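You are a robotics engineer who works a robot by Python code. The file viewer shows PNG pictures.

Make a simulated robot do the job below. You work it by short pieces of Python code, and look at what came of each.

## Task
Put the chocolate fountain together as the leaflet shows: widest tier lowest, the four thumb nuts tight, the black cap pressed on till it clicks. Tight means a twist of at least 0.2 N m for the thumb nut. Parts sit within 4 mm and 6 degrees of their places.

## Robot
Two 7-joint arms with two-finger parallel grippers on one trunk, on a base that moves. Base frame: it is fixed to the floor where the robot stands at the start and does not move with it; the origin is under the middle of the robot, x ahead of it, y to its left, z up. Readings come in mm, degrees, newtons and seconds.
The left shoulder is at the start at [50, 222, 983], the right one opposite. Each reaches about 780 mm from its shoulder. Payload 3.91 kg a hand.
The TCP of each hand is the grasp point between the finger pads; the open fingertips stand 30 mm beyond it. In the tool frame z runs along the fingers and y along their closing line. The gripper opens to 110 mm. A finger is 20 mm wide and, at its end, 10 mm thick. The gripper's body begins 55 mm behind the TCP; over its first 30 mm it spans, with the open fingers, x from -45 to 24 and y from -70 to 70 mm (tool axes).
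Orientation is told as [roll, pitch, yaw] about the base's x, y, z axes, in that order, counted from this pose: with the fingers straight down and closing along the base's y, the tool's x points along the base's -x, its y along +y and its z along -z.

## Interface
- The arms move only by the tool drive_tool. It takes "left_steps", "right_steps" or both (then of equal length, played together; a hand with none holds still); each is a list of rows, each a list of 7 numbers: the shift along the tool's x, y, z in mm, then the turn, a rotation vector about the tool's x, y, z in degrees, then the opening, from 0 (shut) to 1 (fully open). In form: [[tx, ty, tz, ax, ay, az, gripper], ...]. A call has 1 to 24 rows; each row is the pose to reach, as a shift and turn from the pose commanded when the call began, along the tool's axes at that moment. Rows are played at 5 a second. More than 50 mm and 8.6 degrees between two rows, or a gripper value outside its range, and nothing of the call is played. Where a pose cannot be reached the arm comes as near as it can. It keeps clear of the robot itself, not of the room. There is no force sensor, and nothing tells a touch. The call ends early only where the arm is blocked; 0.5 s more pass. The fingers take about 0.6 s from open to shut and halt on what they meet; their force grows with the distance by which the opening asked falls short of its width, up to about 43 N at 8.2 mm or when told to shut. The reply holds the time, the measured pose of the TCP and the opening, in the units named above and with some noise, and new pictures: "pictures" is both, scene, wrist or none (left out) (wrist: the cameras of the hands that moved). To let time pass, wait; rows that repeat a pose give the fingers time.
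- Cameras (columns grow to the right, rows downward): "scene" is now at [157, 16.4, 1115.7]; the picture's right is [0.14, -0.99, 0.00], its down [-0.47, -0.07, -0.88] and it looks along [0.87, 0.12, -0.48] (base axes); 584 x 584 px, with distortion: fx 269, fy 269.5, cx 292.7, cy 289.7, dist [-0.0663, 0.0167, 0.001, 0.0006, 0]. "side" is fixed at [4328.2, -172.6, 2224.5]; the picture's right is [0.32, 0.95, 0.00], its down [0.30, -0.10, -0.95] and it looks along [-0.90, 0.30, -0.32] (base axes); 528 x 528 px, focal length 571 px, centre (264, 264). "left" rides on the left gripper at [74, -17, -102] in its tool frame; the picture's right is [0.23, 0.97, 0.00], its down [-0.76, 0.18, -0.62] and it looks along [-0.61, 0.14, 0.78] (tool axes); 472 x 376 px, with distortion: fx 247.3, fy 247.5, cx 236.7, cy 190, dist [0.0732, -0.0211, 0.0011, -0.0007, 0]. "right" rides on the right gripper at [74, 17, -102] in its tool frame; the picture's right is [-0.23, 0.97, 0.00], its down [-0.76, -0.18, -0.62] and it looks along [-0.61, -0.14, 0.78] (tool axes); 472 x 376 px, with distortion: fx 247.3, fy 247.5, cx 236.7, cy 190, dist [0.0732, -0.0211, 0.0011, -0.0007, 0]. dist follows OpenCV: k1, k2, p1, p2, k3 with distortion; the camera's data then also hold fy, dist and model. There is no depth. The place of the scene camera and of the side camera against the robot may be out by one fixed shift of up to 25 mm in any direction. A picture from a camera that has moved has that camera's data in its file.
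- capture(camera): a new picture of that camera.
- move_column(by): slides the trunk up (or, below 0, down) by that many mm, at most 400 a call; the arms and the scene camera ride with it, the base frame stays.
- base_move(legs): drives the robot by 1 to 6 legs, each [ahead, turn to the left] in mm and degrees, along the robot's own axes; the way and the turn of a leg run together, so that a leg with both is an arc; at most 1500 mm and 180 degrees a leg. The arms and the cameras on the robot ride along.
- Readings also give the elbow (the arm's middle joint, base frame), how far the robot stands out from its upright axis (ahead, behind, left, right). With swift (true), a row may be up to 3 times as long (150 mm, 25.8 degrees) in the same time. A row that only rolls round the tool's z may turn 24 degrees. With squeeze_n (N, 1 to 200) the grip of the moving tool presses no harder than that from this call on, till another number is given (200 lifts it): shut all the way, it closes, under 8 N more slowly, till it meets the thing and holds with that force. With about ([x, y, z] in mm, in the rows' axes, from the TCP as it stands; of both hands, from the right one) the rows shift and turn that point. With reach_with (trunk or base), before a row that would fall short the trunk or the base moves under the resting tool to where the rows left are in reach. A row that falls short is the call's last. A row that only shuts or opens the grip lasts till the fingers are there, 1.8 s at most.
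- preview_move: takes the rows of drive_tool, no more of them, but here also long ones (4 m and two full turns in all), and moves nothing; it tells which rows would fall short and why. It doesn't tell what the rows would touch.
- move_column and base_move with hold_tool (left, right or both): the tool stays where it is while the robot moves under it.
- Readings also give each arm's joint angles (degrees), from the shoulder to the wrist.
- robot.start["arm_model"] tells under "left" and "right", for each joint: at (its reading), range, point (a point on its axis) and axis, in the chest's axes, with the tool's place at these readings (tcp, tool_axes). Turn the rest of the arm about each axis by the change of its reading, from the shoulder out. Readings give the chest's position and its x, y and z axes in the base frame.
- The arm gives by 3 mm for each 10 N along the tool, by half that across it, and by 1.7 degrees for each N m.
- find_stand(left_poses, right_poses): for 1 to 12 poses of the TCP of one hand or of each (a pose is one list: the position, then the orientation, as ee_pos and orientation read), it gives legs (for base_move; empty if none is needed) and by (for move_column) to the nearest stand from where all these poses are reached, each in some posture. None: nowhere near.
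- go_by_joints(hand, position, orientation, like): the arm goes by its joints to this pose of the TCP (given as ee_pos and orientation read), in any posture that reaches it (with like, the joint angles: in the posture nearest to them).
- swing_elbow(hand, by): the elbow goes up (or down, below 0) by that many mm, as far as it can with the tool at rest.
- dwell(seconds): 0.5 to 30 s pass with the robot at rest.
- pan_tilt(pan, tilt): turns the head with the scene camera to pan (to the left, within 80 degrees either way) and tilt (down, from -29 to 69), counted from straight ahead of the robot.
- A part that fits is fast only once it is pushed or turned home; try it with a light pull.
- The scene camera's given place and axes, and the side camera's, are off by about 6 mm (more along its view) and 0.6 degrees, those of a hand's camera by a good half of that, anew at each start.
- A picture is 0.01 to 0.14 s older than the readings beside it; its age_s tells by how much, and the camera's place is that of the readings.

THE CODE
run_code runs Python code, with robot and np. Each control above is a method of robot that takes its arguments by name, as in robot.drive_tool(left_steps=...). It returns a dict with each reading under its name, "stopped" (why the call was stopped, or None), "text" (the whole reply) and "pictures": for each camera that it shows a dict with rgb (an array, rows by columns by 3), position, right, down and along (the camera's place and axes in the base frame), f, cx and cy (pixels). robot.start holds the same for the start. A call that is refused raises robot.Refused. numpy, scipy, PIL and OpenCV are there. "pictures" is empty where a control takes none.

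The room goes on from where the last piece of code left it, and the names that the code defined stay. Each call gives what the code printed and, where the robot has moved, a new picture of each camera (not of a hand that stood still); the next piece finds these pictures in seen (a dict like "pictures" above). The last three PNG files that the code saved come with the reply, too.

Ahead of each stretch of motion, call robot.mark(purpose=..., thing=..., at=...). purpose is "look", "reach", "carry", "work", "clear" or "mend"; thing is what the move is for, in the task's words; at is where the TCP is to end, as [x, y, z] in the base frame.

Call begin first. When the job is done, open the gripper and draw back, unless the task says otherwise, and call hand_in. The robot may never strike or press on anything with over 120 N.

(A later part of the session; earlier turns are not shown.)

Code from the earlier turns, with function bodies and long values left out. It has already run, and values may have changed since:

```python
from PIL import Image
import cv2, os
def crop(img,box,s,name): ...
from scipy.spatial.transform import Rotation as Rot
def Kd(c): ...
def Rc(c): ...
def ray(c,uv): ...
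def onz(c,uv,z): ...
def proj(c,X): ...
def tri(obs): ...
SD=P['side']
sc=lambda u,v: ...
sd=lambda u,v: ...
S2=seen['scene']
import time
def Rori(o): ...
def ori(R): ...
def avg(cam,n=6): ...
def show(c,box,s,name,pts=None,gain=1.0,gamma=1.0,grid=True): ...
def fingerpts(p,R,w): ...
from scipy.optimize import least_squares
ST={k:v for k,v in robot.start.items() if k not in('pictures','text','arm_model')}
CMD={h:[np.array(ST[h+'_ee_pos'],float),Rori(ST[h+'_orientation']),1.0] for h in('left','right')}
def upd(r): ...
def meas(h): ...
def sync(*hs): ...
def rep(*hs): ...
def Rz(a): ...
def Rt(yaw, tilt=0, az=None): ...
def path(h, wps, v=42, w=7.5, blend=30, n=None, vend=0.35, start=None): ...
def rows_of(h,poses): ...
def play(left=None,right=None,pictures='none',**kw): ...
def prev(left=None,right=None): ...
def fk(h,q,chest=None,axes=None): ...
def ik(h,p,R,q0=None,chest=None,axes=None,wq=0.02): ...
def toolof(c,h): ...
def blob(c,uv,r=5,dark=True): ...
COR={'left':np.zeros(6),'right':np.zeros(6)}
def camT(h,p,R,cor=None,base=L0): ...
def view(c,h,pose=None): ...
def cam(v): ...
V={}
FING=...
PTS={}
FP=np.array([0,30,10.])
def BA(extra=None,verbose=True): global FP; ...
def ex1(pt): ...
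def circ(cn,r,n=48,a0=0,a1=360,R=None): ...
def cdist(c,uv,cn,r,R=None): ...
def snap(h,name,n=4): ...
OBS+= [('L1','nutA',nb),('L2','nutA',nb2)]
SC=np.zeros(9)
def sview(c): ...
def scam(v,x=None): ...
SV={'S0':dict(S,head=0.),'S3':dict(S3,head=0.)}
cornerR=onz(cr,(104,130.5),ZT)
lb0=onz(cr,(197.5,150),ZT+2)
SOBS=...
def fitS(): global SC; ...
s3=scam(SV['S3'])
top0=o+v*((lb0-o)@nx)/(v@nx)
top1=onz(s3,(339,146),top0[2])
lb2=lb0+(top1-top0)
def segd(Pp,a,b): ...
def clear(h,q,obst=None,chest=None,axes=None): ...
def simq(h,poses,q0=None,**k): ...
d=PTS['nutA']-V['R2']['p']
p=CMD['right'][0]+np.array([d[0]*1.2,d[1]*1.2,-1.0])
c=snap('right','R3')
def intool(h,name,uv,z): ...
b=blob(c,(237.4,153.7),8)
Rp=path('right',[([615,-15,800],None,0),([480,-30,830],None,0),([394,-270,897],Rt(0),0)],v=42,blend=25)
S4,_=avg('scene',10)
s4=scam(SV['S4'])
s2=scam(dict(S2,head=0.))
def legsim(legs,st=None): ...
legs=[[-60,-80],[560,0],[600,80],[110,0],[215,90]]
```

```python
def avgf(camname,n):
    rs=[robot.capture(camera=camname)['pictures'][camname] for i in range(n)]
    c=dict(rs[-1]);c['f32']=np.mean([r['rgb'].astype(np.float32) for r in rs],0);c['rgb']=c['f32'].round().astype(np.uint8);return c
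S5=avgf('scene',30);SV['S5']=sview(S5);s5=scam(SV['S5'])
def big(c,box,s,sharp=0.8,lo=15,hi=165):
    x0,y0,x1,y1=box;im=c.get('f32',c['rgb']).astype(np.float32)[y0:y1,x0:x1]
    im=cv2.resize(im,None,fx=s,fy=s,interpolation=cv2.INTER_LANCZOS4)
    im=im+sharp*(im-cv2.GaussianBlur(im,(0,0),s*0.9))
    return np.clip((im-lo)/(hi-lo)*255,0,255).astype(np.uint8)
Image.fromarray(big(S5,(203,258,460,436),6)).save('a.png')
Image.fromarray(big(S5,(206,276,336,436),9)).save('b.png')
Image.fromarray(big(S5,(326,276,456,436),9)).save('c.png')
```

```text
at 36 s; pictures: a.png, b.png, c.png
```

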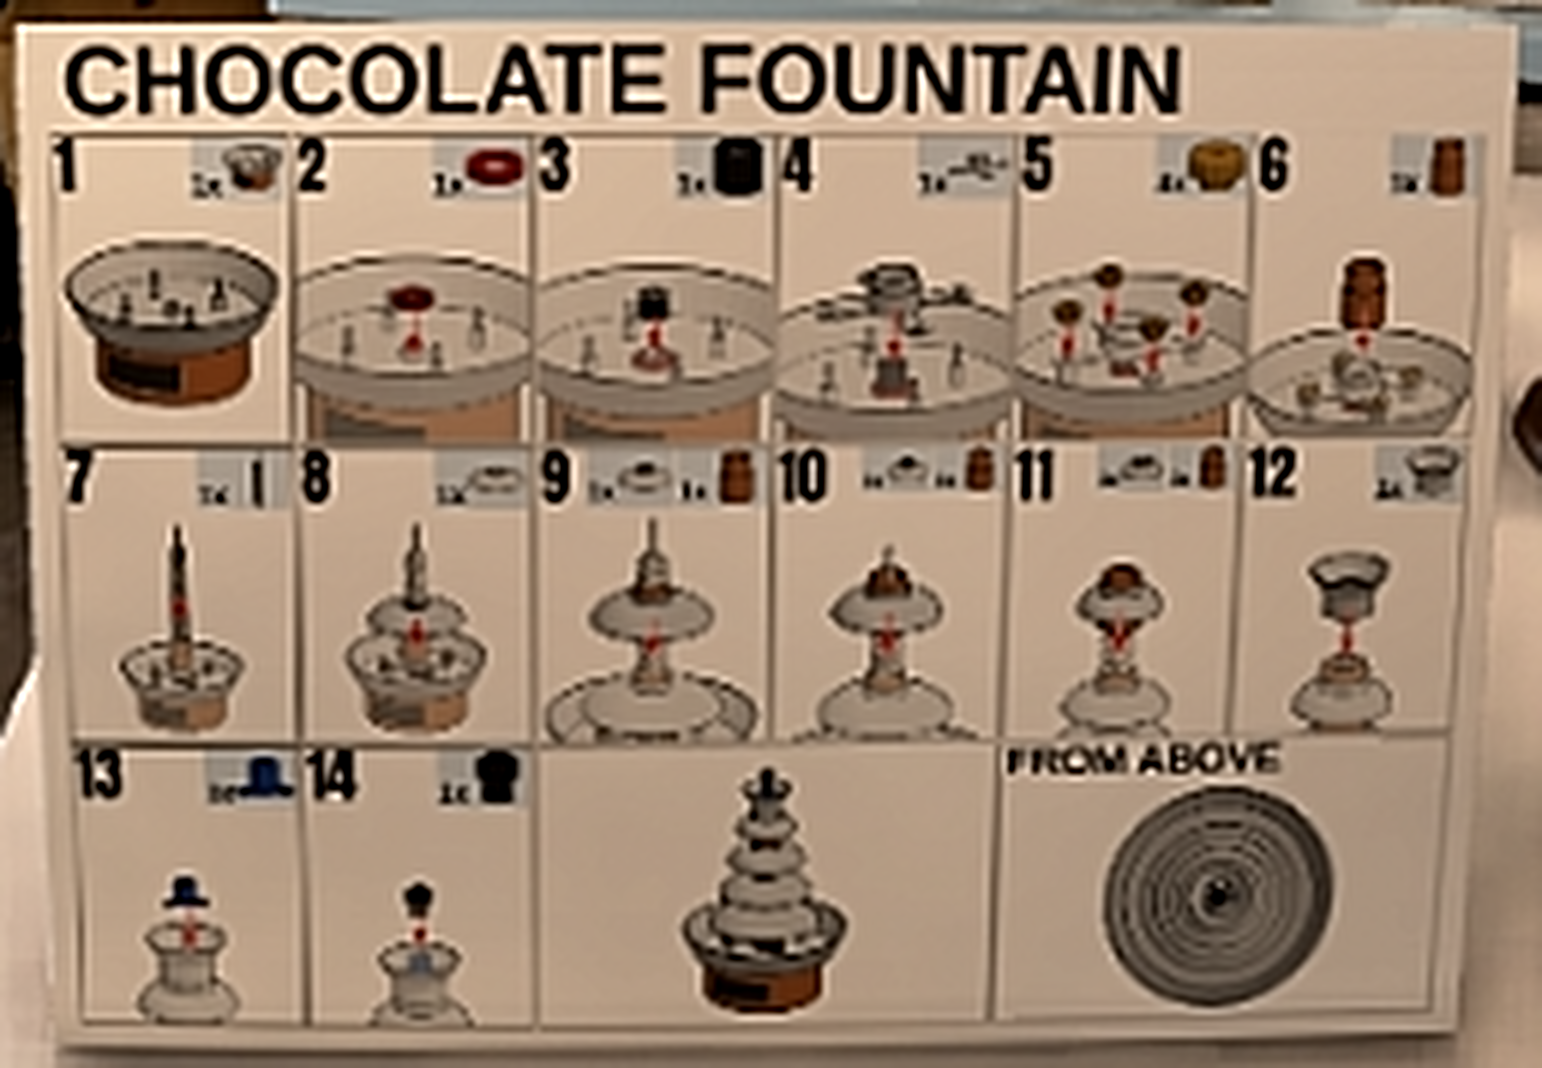

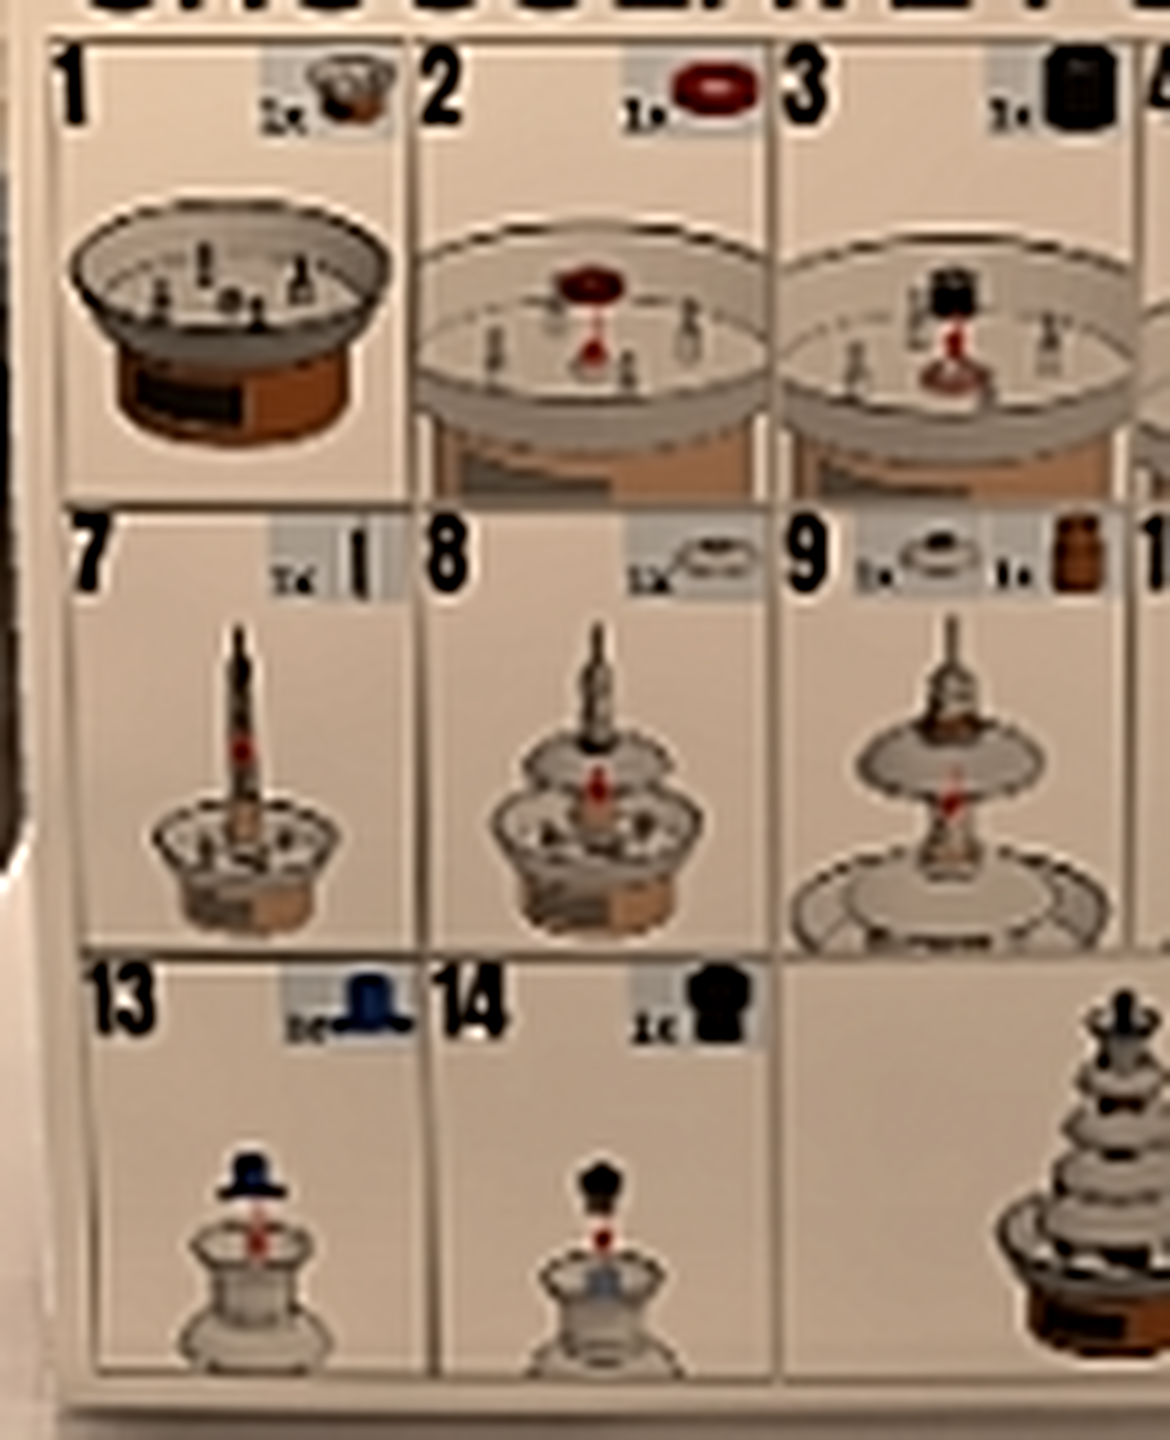

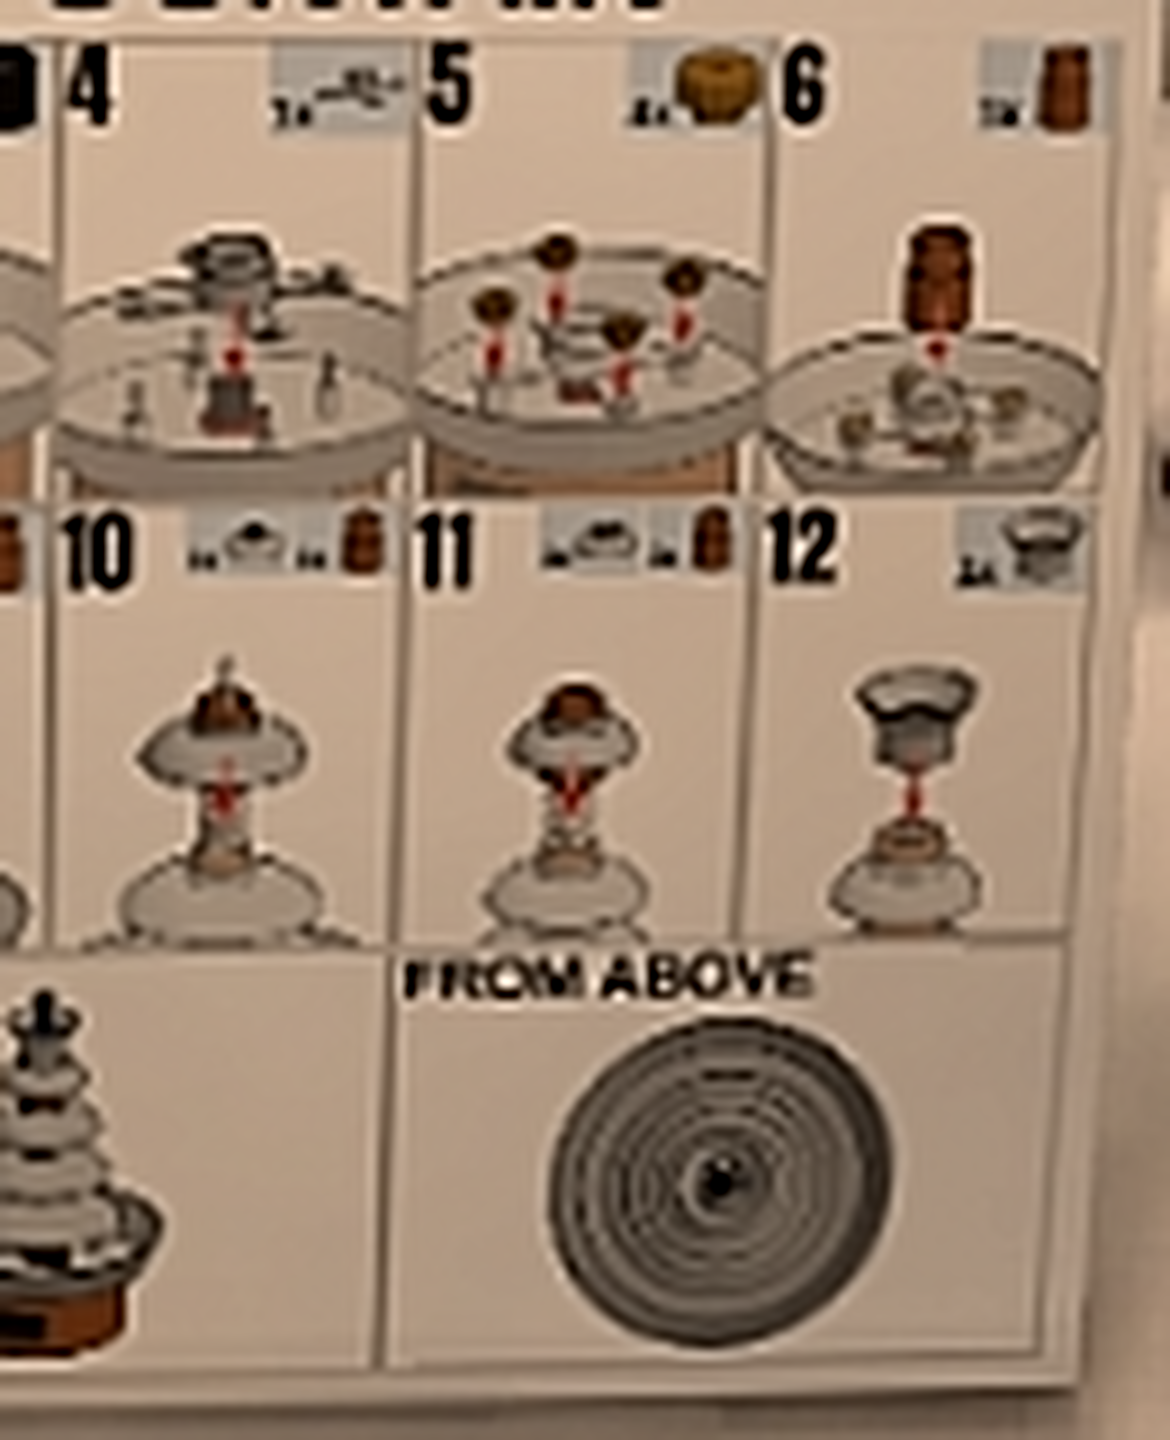

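```python
SDa=avgf('side',12)
show(SDa,(0,200,190,460),5,'a.png',gamma=.6)
show(s5,(430,190,584,500),5,'b.png',gamma=.8)
c=snap('right','R4',8)
show(c,(0,60,230,300),6,'c.png',gamma=.8)
print(proj(s5,[lb0,lb2,top0,top1,cornerR]))
```

```text
R4 [ 999.98 -323.54 1025.96] [ 0.1  -0.17 95.63] cam-only [ 999.95 -323.49 1025.71]
[[224.85 417.01]
 [453.86 415.02]
 [218.71 255.67]
 [465.08 256.19]
 [166.95 485.27]]
at 36 s; pictures: a.png, b.png, c.png
```

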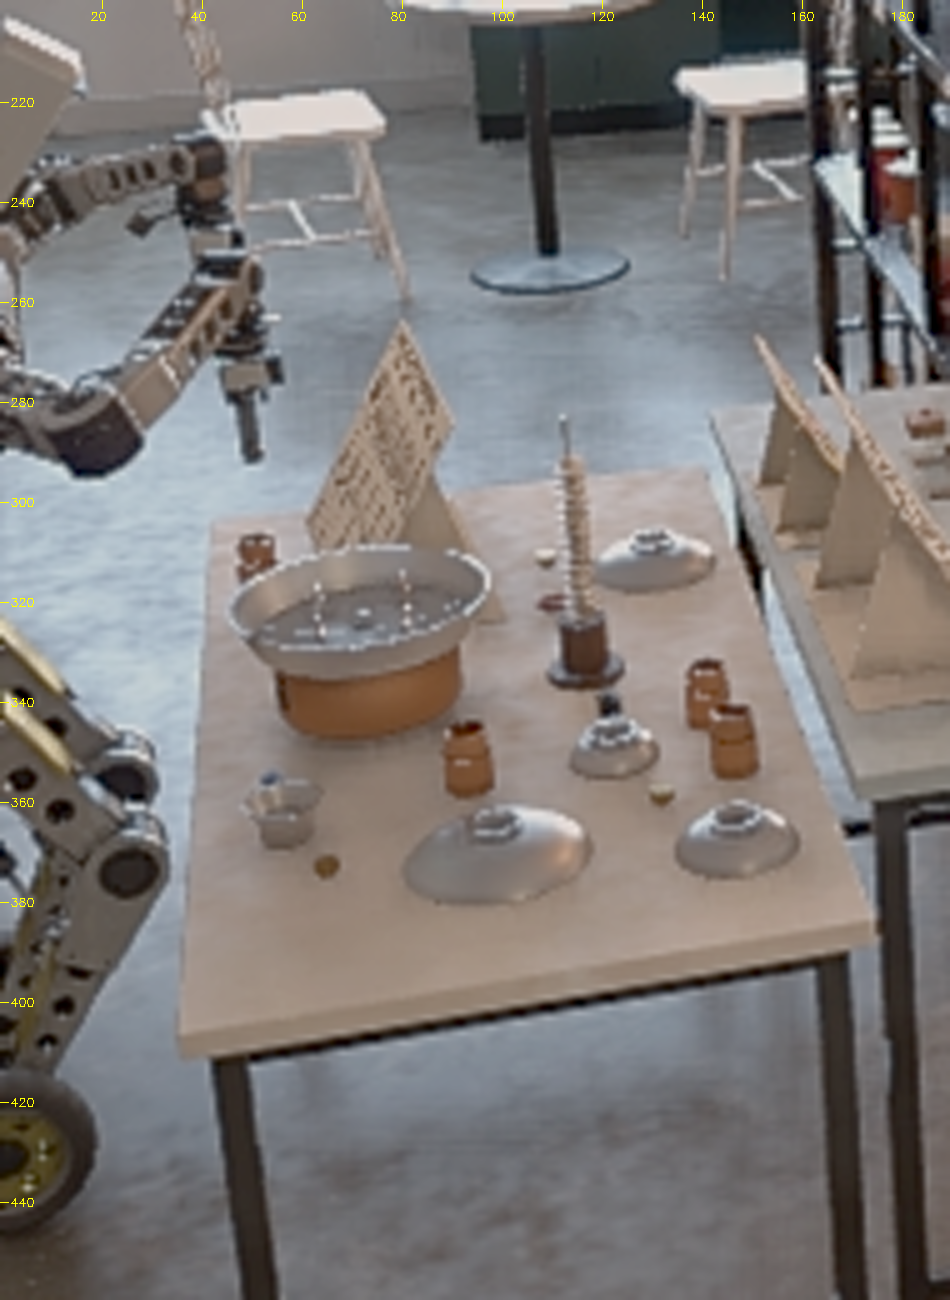

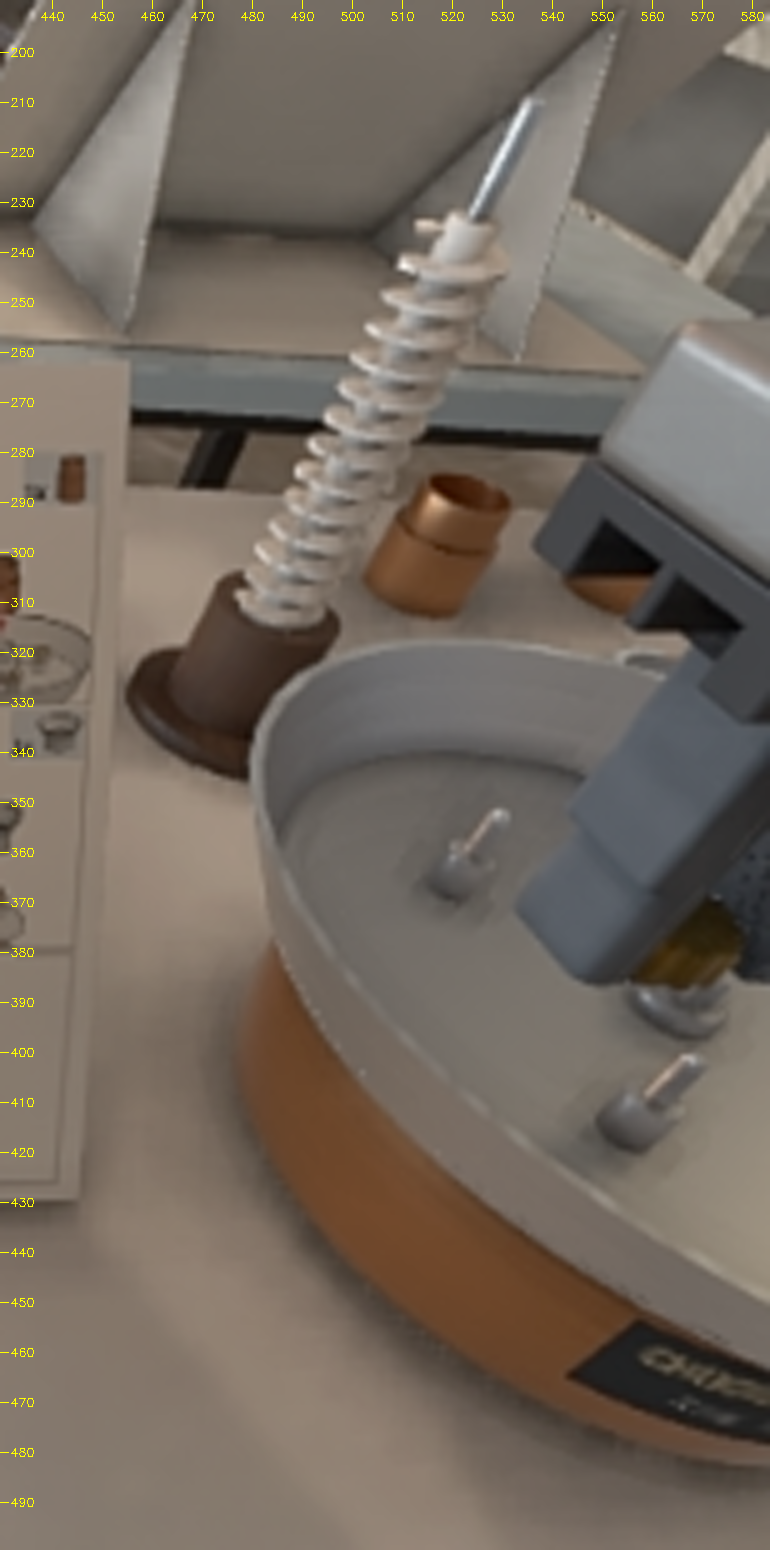

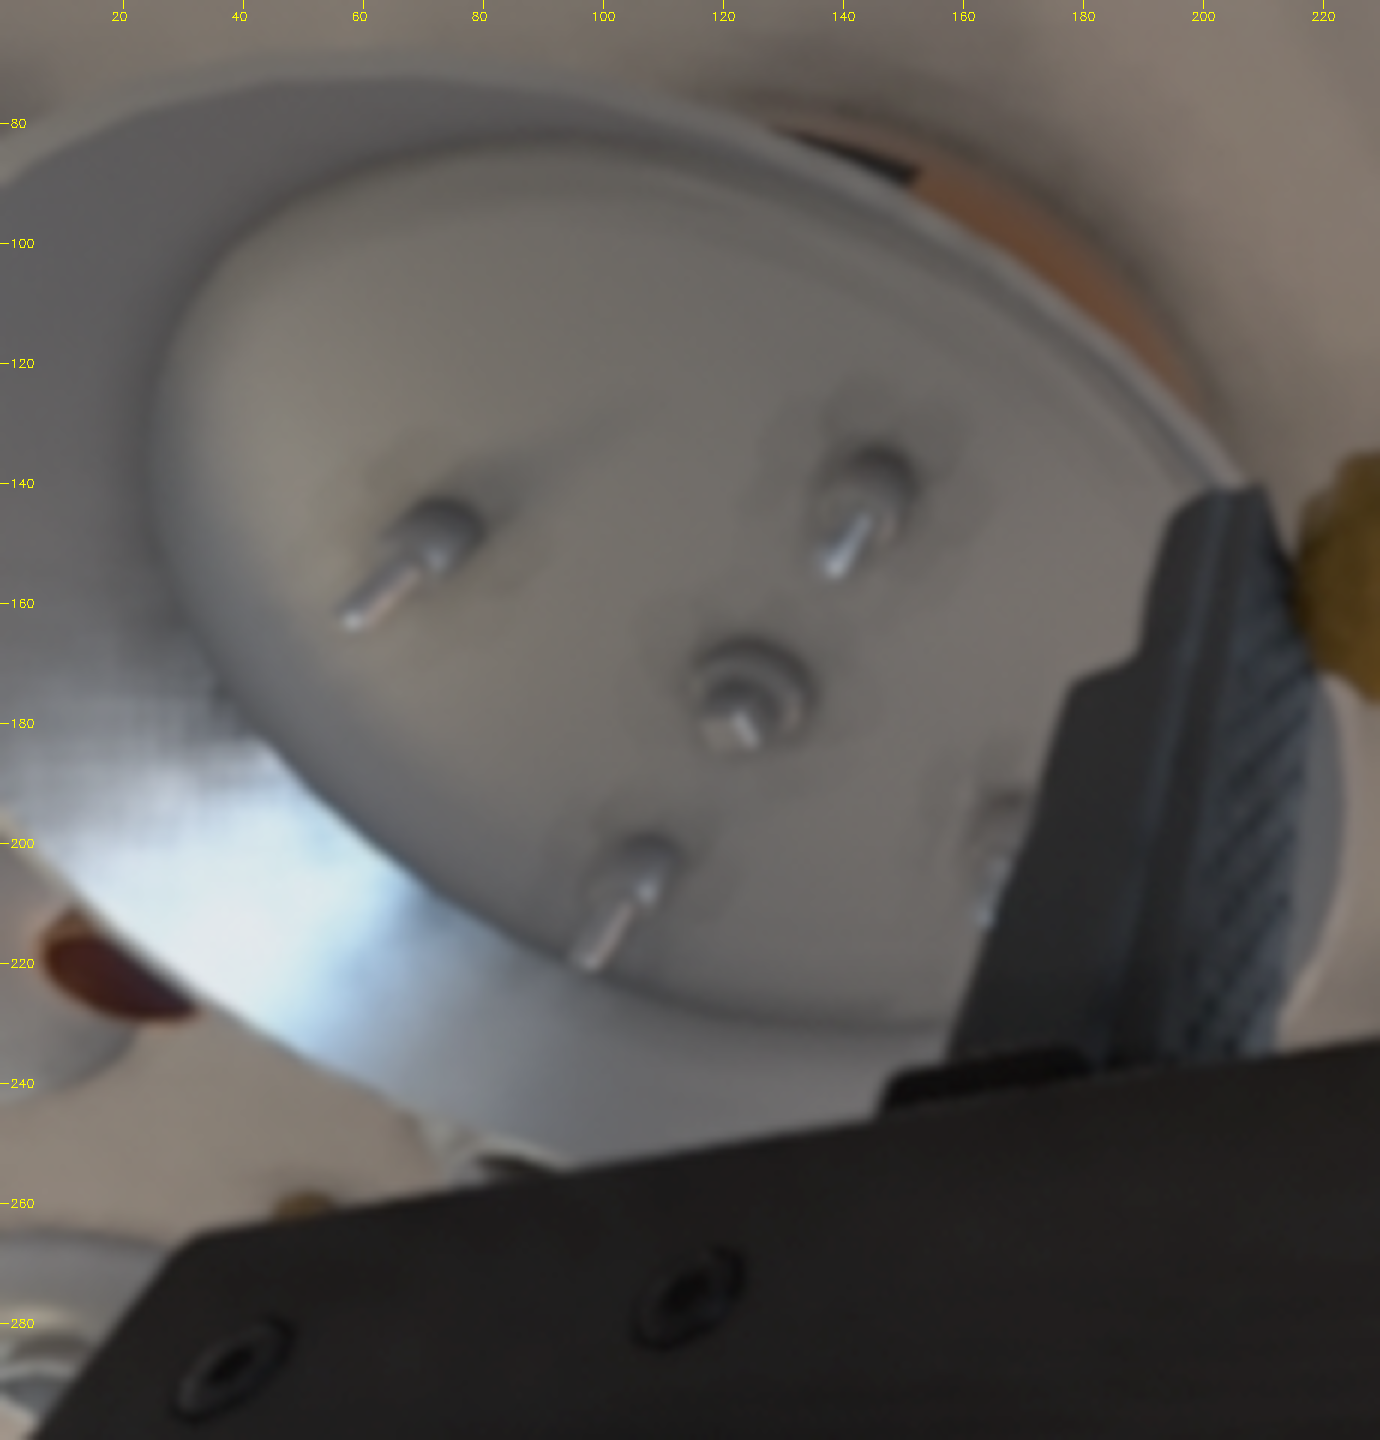

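```python
cr=cam(V['R4']);cl=snap('left','L5',8)
print(proj(cr,[lb2]),proj(cl,[lb0,cornerR]))
def scam(v,x=None):
    x=SC if x is None else x
    U,_,Vt=np.linalg.svd(Rc(v));R=U@Vt;Rm=R@Rot.from_rotvec(np.radians(x[6:9])).as_matrix()
    c=dict(v);c.update(position=np.array(v['position'])+x[:3]+R@x[3:6],right=Rm[:,0],down=Rm[:,1],along=Rm[:,2]);return c
s5=scam(SV['S5']);print(proj(s5,[lb0,lb2,top0,top1,cornerR]))
a=show(cr,(200,70,330,170),6,None,proj(cr,[lb2]),gamma=.8);b=show(cl,(80,30,210,130),6,None,proj(cl,[lb0,cornerR]),gamma=.8)
Image.fromarray(np.hstack([a,b])).save('a.png')
show(s5,(140,250,470,530),4,'b.png',proj(s5,[lb0,lb2,top0,top1,cornerR]),gamma=.8)
```

```text
L5 [ 448.86 -372.63 1024.61] [-0.11 -0.16 95.84] cam-only [ 448.73 -371.96 1024.92]
[238.13 115.26] [[132.89  88.21]
 [189.01   5.52]]
[[211.57 433.22]
 [452.28 431.34]
 [203.7  264.61]
 [464.52 264.89]
 [147.61 508.73]]
at 36 s; pictures: a.png, b.png
```

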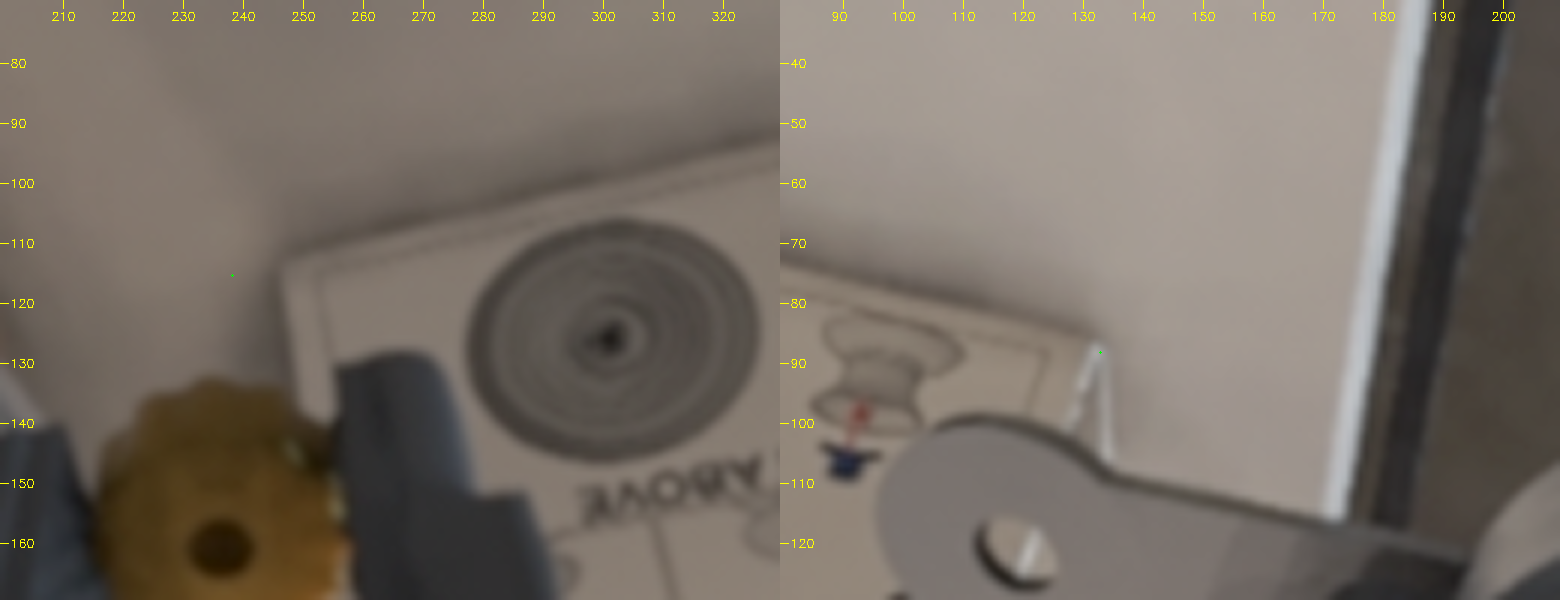

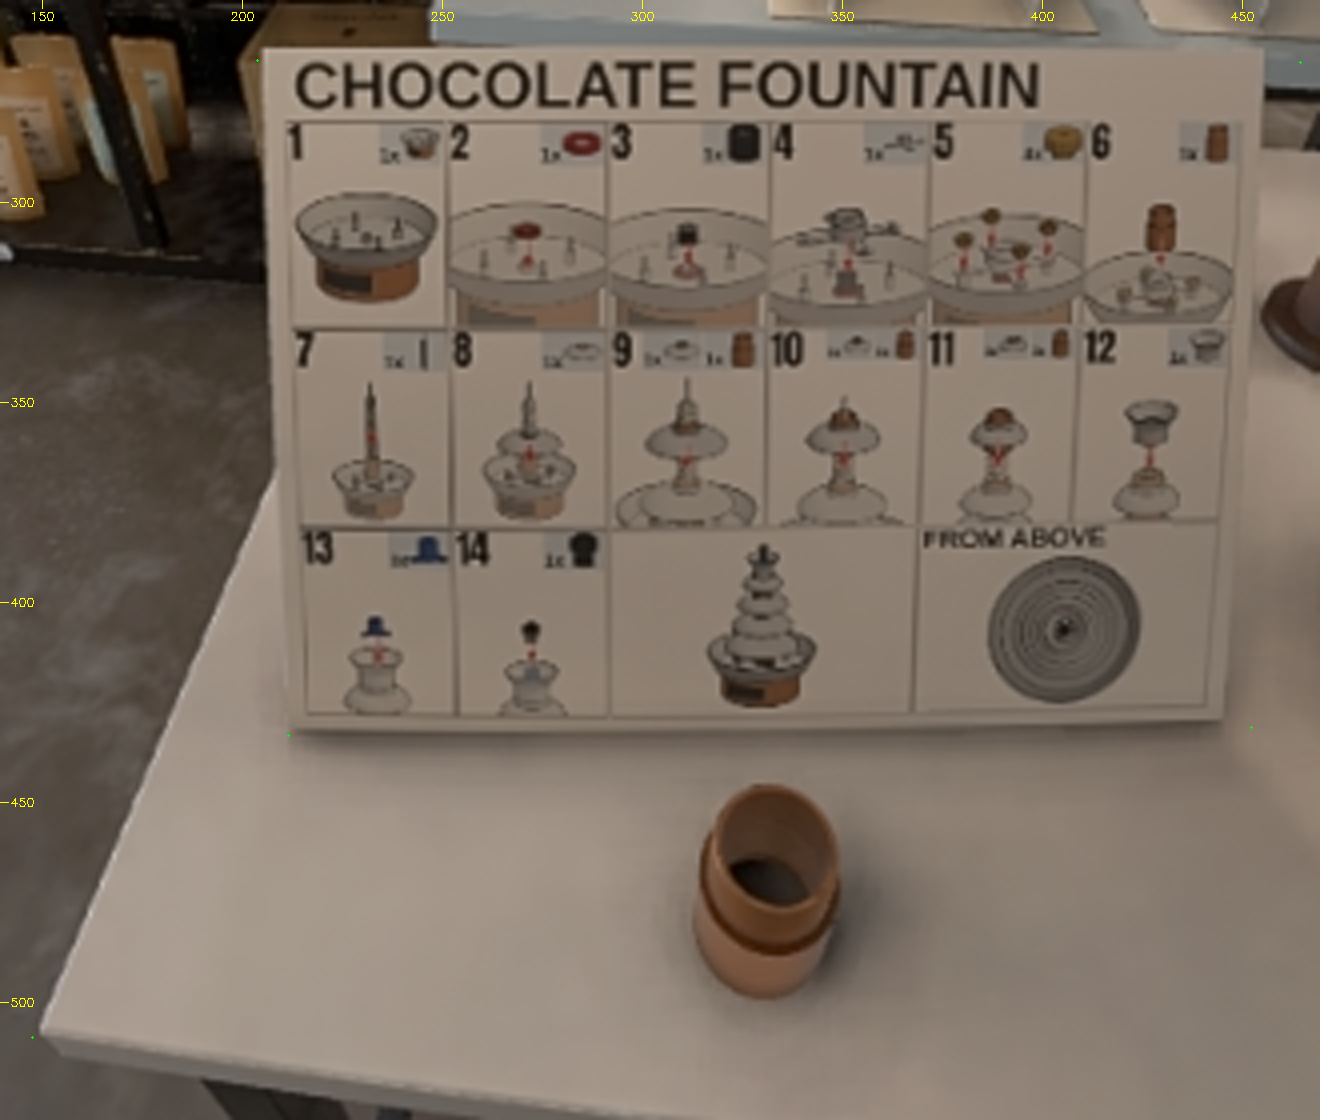

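```python
SDC=np.zeros(6)
def sidecam(x=None,sh=None):
    x=SDC if x is None else x
    U,_,Vt=np.linalg.svd(Rc(SD));Rm=U@Vt@Rot.from_rotvec(np.radians(x[3:6])).as_matrix()
    c=dict(SDa);c.update(position=np.array(SD['position'])+x[:3]+(SC[:3] if sh is None else sh),right=Rm[:,0],down=Rm[:,1],along=Rm[:,2]);return c
def cam(v):
    if isinstance(v,str):
        if v=='side': return sidecam()
        if v in SV: return scam(SV[v])
        v=V[v]
    if 'h' not in v: return v
    c=camT(v['h'],v['p'],v['R']);c['rgb']=v['rgb'];return c
def projf(c,X):
    Y=(np.atleast_2d(X)-c['position'])@Rc(c);x=Y[:,0]/Y[:,2];y=Y[:,1]/Y[:,2];k1,k2,p1,p2,k3=c.get('dist',np.zeros(5));r2=x*x+y*y;g=1+k1*r2+k2*r2*r2
    return np.c_[c['f']*(x*g+2*p1*x*y+p2*(r2+2*x*x))+c['cx'],c.get('fy',c['f'])*(y*g+p1*(r2+2*y*y)+2*p2*x*y)+c['cy']]
def BA(extra=None,verbose=True,only=None):
    global FP,SC,SDC
    names=sorted({o[1] for o in OBS});vs=sorted({o[0] for o in OBS})
    for n in names:
        if n not in PTS: PTS[n]=tri([(cam(o[0]),o[2]) for o in OBS if o[1]==n])[0]
    x0=np.r_[COR['left'],COR['right'],FP,SC,SDC,np.zeros(6*len(vs)),np.concatenate([PTS[n] for n in names])];N0=30
    by={v:[o for o in OBS if o[0]==v] for v in vs}
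    def unpack(x):
        return {'left':x[:6],'right':x[6:12]},x[12:15],x[15:24],x[24:30],{v:x[N0+6*i:N0+6+6*i] for i,v in enumerate(vs)},{n:x[N0+6*len(vs)+3*i:N0+3+6*len(vs)+3*i] for i,n in enumerate(names)}
    def f(x,show_=False):
        co,fp,scx,sdx,dv,pt=unpack(x);res=[]
        for h in co: res+=list(co[h]/np.array([3,3,3,.4,.4,.4]))
        res+=list((fp-[0,30,10])/[1,1,.5])+list(scx/np.array([14,14,14,4,4,7,.5,.5,.5]))+list(sdx/np.array([10,10,10,.6,.6,.6]))
        for v in vs: res+=list(dv[v]/(np.array([.45,.45,.45,.06,.06,.06]) if v in V else np.array([.7,.7,.7,.06,.06,.06])))
        for h,w,px in FING:
            X=[[sx*fp[2],sy*(w/2+fp[0]),fp[1]] for sy in(-1,1) for sx in(1,-1)]
            e=np.nan_to_num(projf(camT(h,np.zeros(3),np.eye(3),co[h]),np.array(X))-np.array(px));res+=list(e.ravel()/.5)
        for v in vs:
            dR=Rot.from_rotvec(np.radians(dv[v][3:])).as_matrix()
            if v in V: c=camT(V[v]['h'],V[v]['p']+dv[v][:3],dR@V[v]['R'],co[V[v]['h']])
            else:
                c=sidecam(sdx,scx[:3]) if v=='side' else scam(SV[v],scx)
                c['position']=c['position']+dv[v][:3]
                for k in('right','down','along'): c[k]=dR@c[k]
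            oo=by[v]
            e=projf(c,np.array([pt[o[1]] for o in oo]))-np.array([o[2] for o in oo]);res+=list((e/np.array([[o[3] if len(o)>3 else .35] for o in oo])).ravel())
            if show_:print(v,'dv',dv[v][:3],' '.join('%s(%.1f,%.1f)'%(o[1],*ee) for o,ee in zip(oo,e)))
        if extra: res+=list(extra(pt))
        return np.array(res)
    s=least_squares(f,x0,loss='soft_l1',f_scale=2.0,max_nfev=15);co,fp,scx,sdx,dv,pt=unpack(s.x)
    COR.update({h:co[h].copy() for h in co});FP=fp.copy();SC=scx.copy();SDC=sdx.copy();PTS.update({n:pt[n].copy() for n in pt})
    sg=np.sqrt(np.diag(np.linalg.inv(s.jac.T@s.jac)));cs,fs,ss,_,_,ps=unpack(sg)
    if verbose: f(s.x,True)
    print('cost',2*s.cost);[print(h,COR[h],'+-',cs[h]) for h in COR];print('finger',FP,'SC',SC,'side',SDC)
    [print(n,PTS[n],'+-',ps[n]) for n in names if only is None or n in only]
for v,X,uv,s in SOBS[:8]:
    n=[k for k in PTS if np.linalg.norm(PTS[k]-X)<2][0];OBS.append((v,n,uv,s*1.2))
OBS+=[('R4','lb2',(246.5,112.5),1),('S5','lb2',(445.3,429.3),1),('L5','lb0',(132.3,86.5),1),('S5','lb0',(212.7,431.5),1),('R0','lb0',(197.5,150),1),('S3','lb0',(455.5,328),1),
('S5','top0',(205.5,261.3),.8),('S3','top0',(419,188),.8),('S4','top0',(397,271),1),('side','top0',(80.2,263.5),1),('S5','top1',(455.5,261.5),.8),('S3','top1',(339,146),.8),('S4','top1',(335,196),.8),('side','top1',(90.3,284),1),
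('S5','cR',(149.5,507),1),('S3','cR',(534,350),1.5),('R0','cR',(104,130.5),1),('side','cR',(42,304),1),
('R4','sA',(138.5,154.3),.8),('S5','sA',(568,402),.8),('R4','sD',(163.5,212),1.5),('S5','sD',(529.3,353),.8),('side','sA',(63,317),1),('side','sD',(80,314.3),1),
('S5','augtip',(536.3,209.5),.8),('side','augtip',(112.5,283),.8),
('S4','cFL',(255.5,200.7),.8),('side','cFL',(175,384),1),('S4','cFR',(363.8,200.7),.8),('side','cFR',(35.5,406.7),1),
('S4','nutB',(299.5,299.5),.5),('S3','nutB',(300.4,259.7),.5),('side','nutB',(108.6,310.2),.7)]
def ex2(pt): return np.r_[ex1(pt),(pt['nutB'][2]-pt['nutA'][2])/.3,[(pt[k][2]-pt['h0'][2]+2.5)/1 for k in('cR','cFL','cFR')],(pt['sA'][2]-pt['sD'][2])/.3]
t=time.time();BA(ex2);print(time.time()-t)
```

```text
L0 dv [-0.17  0.04 -0.1 ] h0(-0.0,-0.1) h3(0.0,-0.2) h2(0.1,0.1)
L1 dv [ 0.47  0.14 -0.19] h0(0.2,0.2) h1(-0.1,-0.0) h3(-0.2,0.0) h2(-0.0,-0.1) nutA(0.1,-0.0)
L2 dv [-0.31 -0.09  0.25] h0(0.0,0.0) h1(-0.0,0.0) h2(0.0,0.1) h3(0.1,-0.2) nutA(-0.1,0.0)
L5 dv [-0.04  0.03  0.  ] lb0(0.2,0.2)
R0 dv [-0.02 -0.09  0.02] h1(-0.1,0.0) h2(0.1,-0.1) lb0(-0.6,0.1) cR(-0.1,0.4)
R1 dv [-0.03 -0.13 -0.01] nutA(-0.1,-0.0)
R2 dv [0.16 0.1  0.07] nutA(0.0,0.1)
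R4 dv [-0.02 -0.02 -0.02] lb2(0.1,0.1) sA(-0.1,-0.2) sD(0.4,0.2)
S0 dv [ 0.17 -0.05  0.21] h0(-0.0,0.1) h1(-0.1,0.1) h3(0.2,-1.0)
S3 dv [0.01 0.19 0.04] h0(-0.0,0.1) h3(-0.1,-0.1) h2(0.0,0.2) h1(0.1,0.0) nutA(0.0,0.1) lb0(-0.8,-0.3) top0(-0.3,-0.8) top1(0.1,0.0) cR(-0.0,0.2) nutB(0.0,0.1)
S4 dv [-0.16 -0.07 -0.15] top0(0.4,1.1) top1(-0.2,-0.3) cFL(0.3,-0.2) cFR(-0.1,0.1) nutB(-0.0,0.0)
S5 dv [-0.05 -0.04 -0.13] lb2(0.0,0.2) lb0(-0.1,0.2) top0(0.0,0.3) top1(-0.1,0.1) cR(-0.2,-0.3) sA(-0.0,-0.3) sD(0.1,0.0) augtip(0.0,0.1)
side dv [0.   0.01 0.  ] top0(-0.1,0.1) top1(-0.1,0.2) cR(-0.3,-0.7) sA(-0.1,-0.1) sD(-0.0,0.6) augtip(0.1,-0.2) cFL(0.3,-0.4) cFR(-0.1,0.0) nutB(0.2,0.4)
cost 34.95344233827031
left [-0.81  1.98  3.6  -0.15 -0.05  0.36] +- [0.71 0.48 1.31 0.16 0.15 0.1 ]
right [-2.68  0.74  1.02  0.04 -0.18 -0.23] +- [0.71 0.46 1.27 0.17 0.13 0.11]
finger [ 1.12 29.47  9.53] SC [-5.39 19.96 -8.87 -3.21  0.97  3.54  0.03 -0.11 -0.15] side [ 0.93  2.47  0.72 -0.01  0.19 -0.19]
augtip [1161.26   23.12 1065.12] +- [3.98 4.59 2.68]
cFL [1823.66  245.22  740.86] +- [10.58  4.83  1.8 ]
cFR [1823.64 -404.3   741.02] +- [9.37 4.6  1.8 ]
cR [ 520.14 -408.1   740.67] +- [1.43 1.42 1.67]
h0 [557.99 119.03 743.48] +- [0.67 0.34 1.52]
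h1 [606.76  39.02 743.49] +- [0.71 0.39 1.51]
h2 [686.82  87.73 743.47] +- [0.91 0.38 1.53]
h3 [638.09 167.8  743.52] +- [0.82 0.47 1.52]
lb0 [ 577.57 -287.96  742.65] +- [1.17 1.08 2.15]
lb2 [ 994.69 -245.85  744.61] +- [1.78 2.78 5.74]
nutA [622.52 -16.8  755.53] +- [0.79 0.42 1.55]
nutB [820.53   3.35 755.55] +- [2.52 1.22 1.58]
sA [1121.69 -264.63  876.1 ] +- [2.09 2.04 3.33]
sD [1121.83 -171.41  876.1 ] +- [2.51 3.01 3.33]
top0 [ 561.41 -140.2  1004.76] +- [1.88 1.45 1.78]
top1 [ 978.55  -96.4  1004.93] +- [1.95 1.68 1.95]
1.9139587879180908
at 36 s; pictures: none, as the robot has not moved
```

```python
ZT=741.0
cr=cam('R4');s4=cam('S4');s5=cam('S5');sdc=cam('side')
st4=np.array([onz(cr,uv,876) for uv in[(138.5,154.3),(58,162.7),(97.3,219.7),(163.5,212)]]);print(st4,st4.mean(0))
B=st4.mean(0)[:2]
def zat(c,uv,xy):
    o,v=ray(c,uv);t=((np.array(xy)-o[:2])@v[:2])/(v[:2]@v[:2]);X=o+t*v;return round(X[2],1),round(float(np.linalg.norm(X[:2]-xy)),1)
print('shaft top',zat(cr,(121,181),B),'boss',zat(cr,(124.5,175),B),'stud shoulder',zat(s5,(559.5,410.5),st4[0,:2]),'stud foot',zat(s5,(555,415),st4[0,:2]))
s=least_squares(lambda x:np.r_[cdist(s5,[(479.5,342),(490,324),(520,317.7),(550,320),(500,398),(540,428),(580,448)],[*B,x[0]],x[1]),cdist(cr,[(60,68),(0,80),(140,84),(10,203),(60,242),(224,192)],[*B,x[0]],x[1])],[890,140]);print('rim',s.x,s.fun)
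s=least_squares(lambda x:np.r_[cdist(s5,[(520,340.5),(500,343),(545,344.5)],[*B,x[0]],x[1]),cdist(cr,[(90,82),(25,130),(60,197),(140,230),(40,97)],[*B,x[0]],x[1])],[840,110]);print('floor',s.x,s.fun)
for n,uv,z in[('ring',(299.6,277.5),747),('cap foot',(288.5,262.3),ZT),('tierA top',(256,283),780),('tubeA foot',(265.3,231),ZT),('tubeR foot',(423.5,312),ZT),('nutC',(283.3,216.2),755),('holder',(293,249.5),748)]:print(n,onz(s4,uv,z))
for n,uv,z in[('ring',(110,319.7),747),('coupl',(121.5,340.5),755),('small',(122.3,350.5),ZT),('tubeA',(141.5,342.5),ZT),('tubeB',(146.7,352.5),ZT),('tubeC',(93.6,356),ZT),('nutC',(131.7,357.7),752),('nutD',(64.7,372.3),752),('big',(99,371.5),ZT),('mid',(147,369),ZT),('crown',(56.8,366),ZT),('blue',(53.7,356),755),('tierA',(130.5,312.5),ZT)]:print('side',n,onz(sdc,uv,z))
print('tubeR top',tri([(s4,(428.3,290.5)),(s5,(333.3,461))]),'tierA top',tri([(s4,(256,283)),(sdc,(130,307.3))]),'big top',tri([(s4,(317.3,206.7)),(sdc,(98,363.3))]),'mid top',tri([(s4,(272,204.5)),(sdc,(147,362))]))
print('tubeA top',tri([(s4,(265,217)),(s5,(523,289))]),'holder top',zat(s5,(486,311),[1161,23]),'flight top',zat(s5,(524.5,233.5),[1161,23]))
```

```text
[[1121.83 -264.27  876.  ]
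 [1216.91 -264.5   876.  ]
 [1217.67 -169.69  876.  ]
 [1122.39 -171.69  876.  ]] [1169.7  -217.54  876.  ]
shaft top (np.float64(857.3), 0.4) boss (np.float64(843.6), 0.6) stud shoulder (np.float64(853.9), 0.7) stud foot (np.float64(841.8), 0.9)
rim [876.3 143.4] [-1.1  -0.08  0.05  1.89  5.5   1.78 -2.28 -2.16  2.18  0.34 -1.42  2.46 -4.11]
floor [836.23 120.22] [-0.2  -0.43  0.07 -1.19  0.24 -0.71 -0.11  1.35]
ring [951.9    0.38 747.  ]
cap foot [1064.4    38.39  741.  ]
tierA top [869.3  131.82 780.  ]
tubeA foot [1354.86  147.78  741.  ]
tubeR foot [ 782.3  -345.87  741.  ]
nutC [1509.71   70.38  755.  ]
holder [1153.9   22.   748. ]
side ring [948.53   0.01 747.  ]
side coupl [1281.44   37.89  755.  ]
side small [1380.     31.57  741.  ]
side tubeA [1314.24  145.32  741.  ]
side tubeB [1446.53  156.49  741.  ]
side tubeC [1396.5  -122.69  741.  ]
side nutC [1502.69   69.63  752.  ]
side nutD [1553.61 -272.32  752.  ]
side big [1579.96 -105.74  741.  ]
side mid [1631.91  132.45  741.  ]
side crown [1450.34 -311.79  741.  ]
side blue [1356.61 -326.24  755.  ]
side tierA [861.4  134.25 741.  ]
tubeR top (array([ 785.69, -341.77,  811.33]), [1.6, 1.6]) tierA top (array([869.06, 132.4 , 780.29]), [0.6, 0.6]) big top (array([1571.3 , -104.55,  783.89]), [1.9, 1.9]) mid top (array([1625.98,  134.54,  778.05]), [1.0, 1.0])
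tubeA top (array([1326.63,  141.55,  813.25]), [3.6, 3.6]) holder top (np.float64(815.5), 2.4) flight top (np.float64(1016.2), 0.4)
at 36 s; pictures: none, as the robot has not moved
```

```python
w=onz(sdc,(2,430),100);print('wheel',w)
o,v=ray(sdc,(26,374));print('knee',o+v*(w[0]-15-o[0])/v[0]);o,v=ray(sdc,(33.5,374));print('knee front',o+v*(w[0]-15-o[0])/v[0]);o,v=ray(sdc,(0,325));print('thigh',o+v*(w[0]-o[0])/v[0])
def fs(**k):
    try:
        r=robot.find_stand(**k)
        return (legsim(r['legs'])[-1] if r['legs'] else r['legs']),r['by']
    except Exception as e: return str(e)
for nm,p in[('ring',[951,0,775]),('cap',[1064,38,790]),('nutB',[820,3,775]),('tierA',[869,132,800]),('coupl',[1281,38,780]),('nutC',[1506,70,775]),('tubeA',[1322,143,800]),('far',[1100,200,800]),('far2',[900,230,800])]:
    print(nm,'L',fs(left_poses=[p+[0,0,90]]),'R',fs(right_poses=[p+[0,0,90]]))
for y in(-100,-60,-20,20,60):
    print(y,fs(left_poses=[[550,y,800,0,0,90]],right_poses=[[990,y,800,0,0,90]]),fs(left_poses=[[950,y,800,0,0,90]],right_poses=[[1390,y,800,0,0,90]]))
```

```text
wheel [ 946.99 -701.57  100.  ]
knee [ 931.99 -521.5   451.33]
knee front [ 931.99 -479.54  443.78]
thigh [ 946.99 -619.99  800.65]
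ring L ((1058, -583, np.float64(65.7)), -100.0) R ((834, -605, np.float64(125.7)), -100.0)
cap L ((834, -605, np.float64(5.7)), -100.0) R ((909, -597, np.float64(125.7)), -100.0)
nutB L ((909, -597, np.float64(65.7)), -100.0) R ((834, -605, np.float64(125.7)), -100.0)
tierA L ((834, -605, np.float64(5.7)), -100.0) R ((223, 239, np.float64(95.7)), -100.0)
coupl L ((1207, -567, np.float64(35.7)), -300.0) R ((976, -515, np.float64(110.7)), -300.0)
nutC L ((1432, -546, np.float64(35.7)), -300.0) R ((1357, -553, np.float64(125.7)), -300.0)
tubeA L ((1432, -546, np.float64(35.7)), -300.0) R ((1282, -560, np.float64(155.7)), -300.0)
far L (None, None) R (None, None)
far2 L (None, None) R ((223, 239, np.float64(95.7)), -100.0)
-100 ((834, -605, np.float64(95.7)), -100.0) ((1058, -583, np.float64(95.7)), -100.0)
-60 ((902, -523, np.float64(95.7)), -300.0) ((1051, -508, np.float64(95.7)), -300.0)
-20 ((902, -523, np.float64(95.7)), -300.0) ((1200, -493, np.float64(95.7)), -300.0)
20 (None, None) ((1200, -493, np.float64(95.7)), -300.0)
60 (None, None) ((1200, -493, np.float64(95.7)), -300.0)
at 36 s; pictures: scene, side
```

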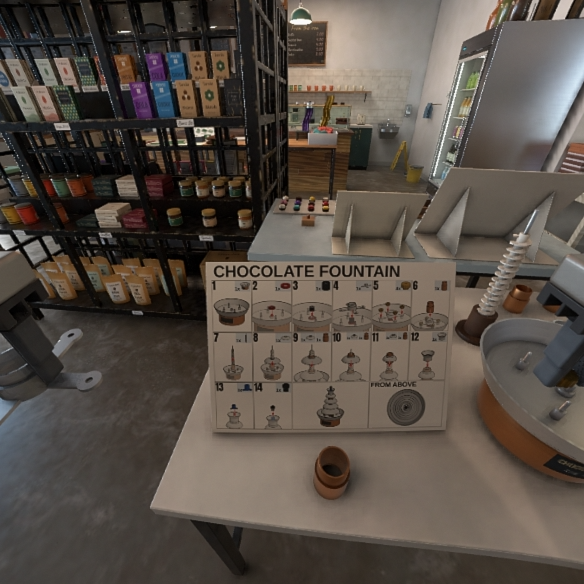

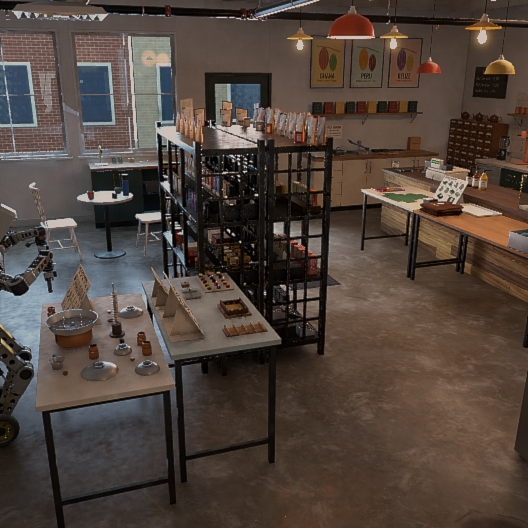

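```python
robot.mark(purpose='carry',thing='thumb nut, set down beside the bowl to free a hand',at=[925,-340,775])
CMD['right'][0]=V['R4']['p'].copy();CMD['right'][2]=0;CMD['left'][2]=0
Rp=path('right',[([935,-340,930],Rt(90),0),([925,-340,830],None,0),([925,-340,779],None,0)],v=42,blend=25)
prev(right=Rp)
r=play(right=Rp);rep('right')
c=snap('right','R5')
```

```text
PREVIEW every row is in reach
right pos [925.7, -339.8, 776.8] ori [0.0, 0.0, 90.3] w 24.3 | cmd [ 925. -340.  779.] [ 0.  0. 90.] 
    q [67.3, 54.1, -95.5, 122.4, -114.5, 77.5, -102.9] elb [1194.3, -418.4, 1037.1]
t 38.0 base [767.4, -686.0, 95.9] chest [767.0, -686.4, 1112.8] out [392.0, 293.0, 562.0, 512.0]
R5 [ 925.02 -339.84  776.72] [-0.02  0.03 90.36] cam-only [ 924.35 -339.88  776.64]
at 38 s; pictures: scene, right, side
```

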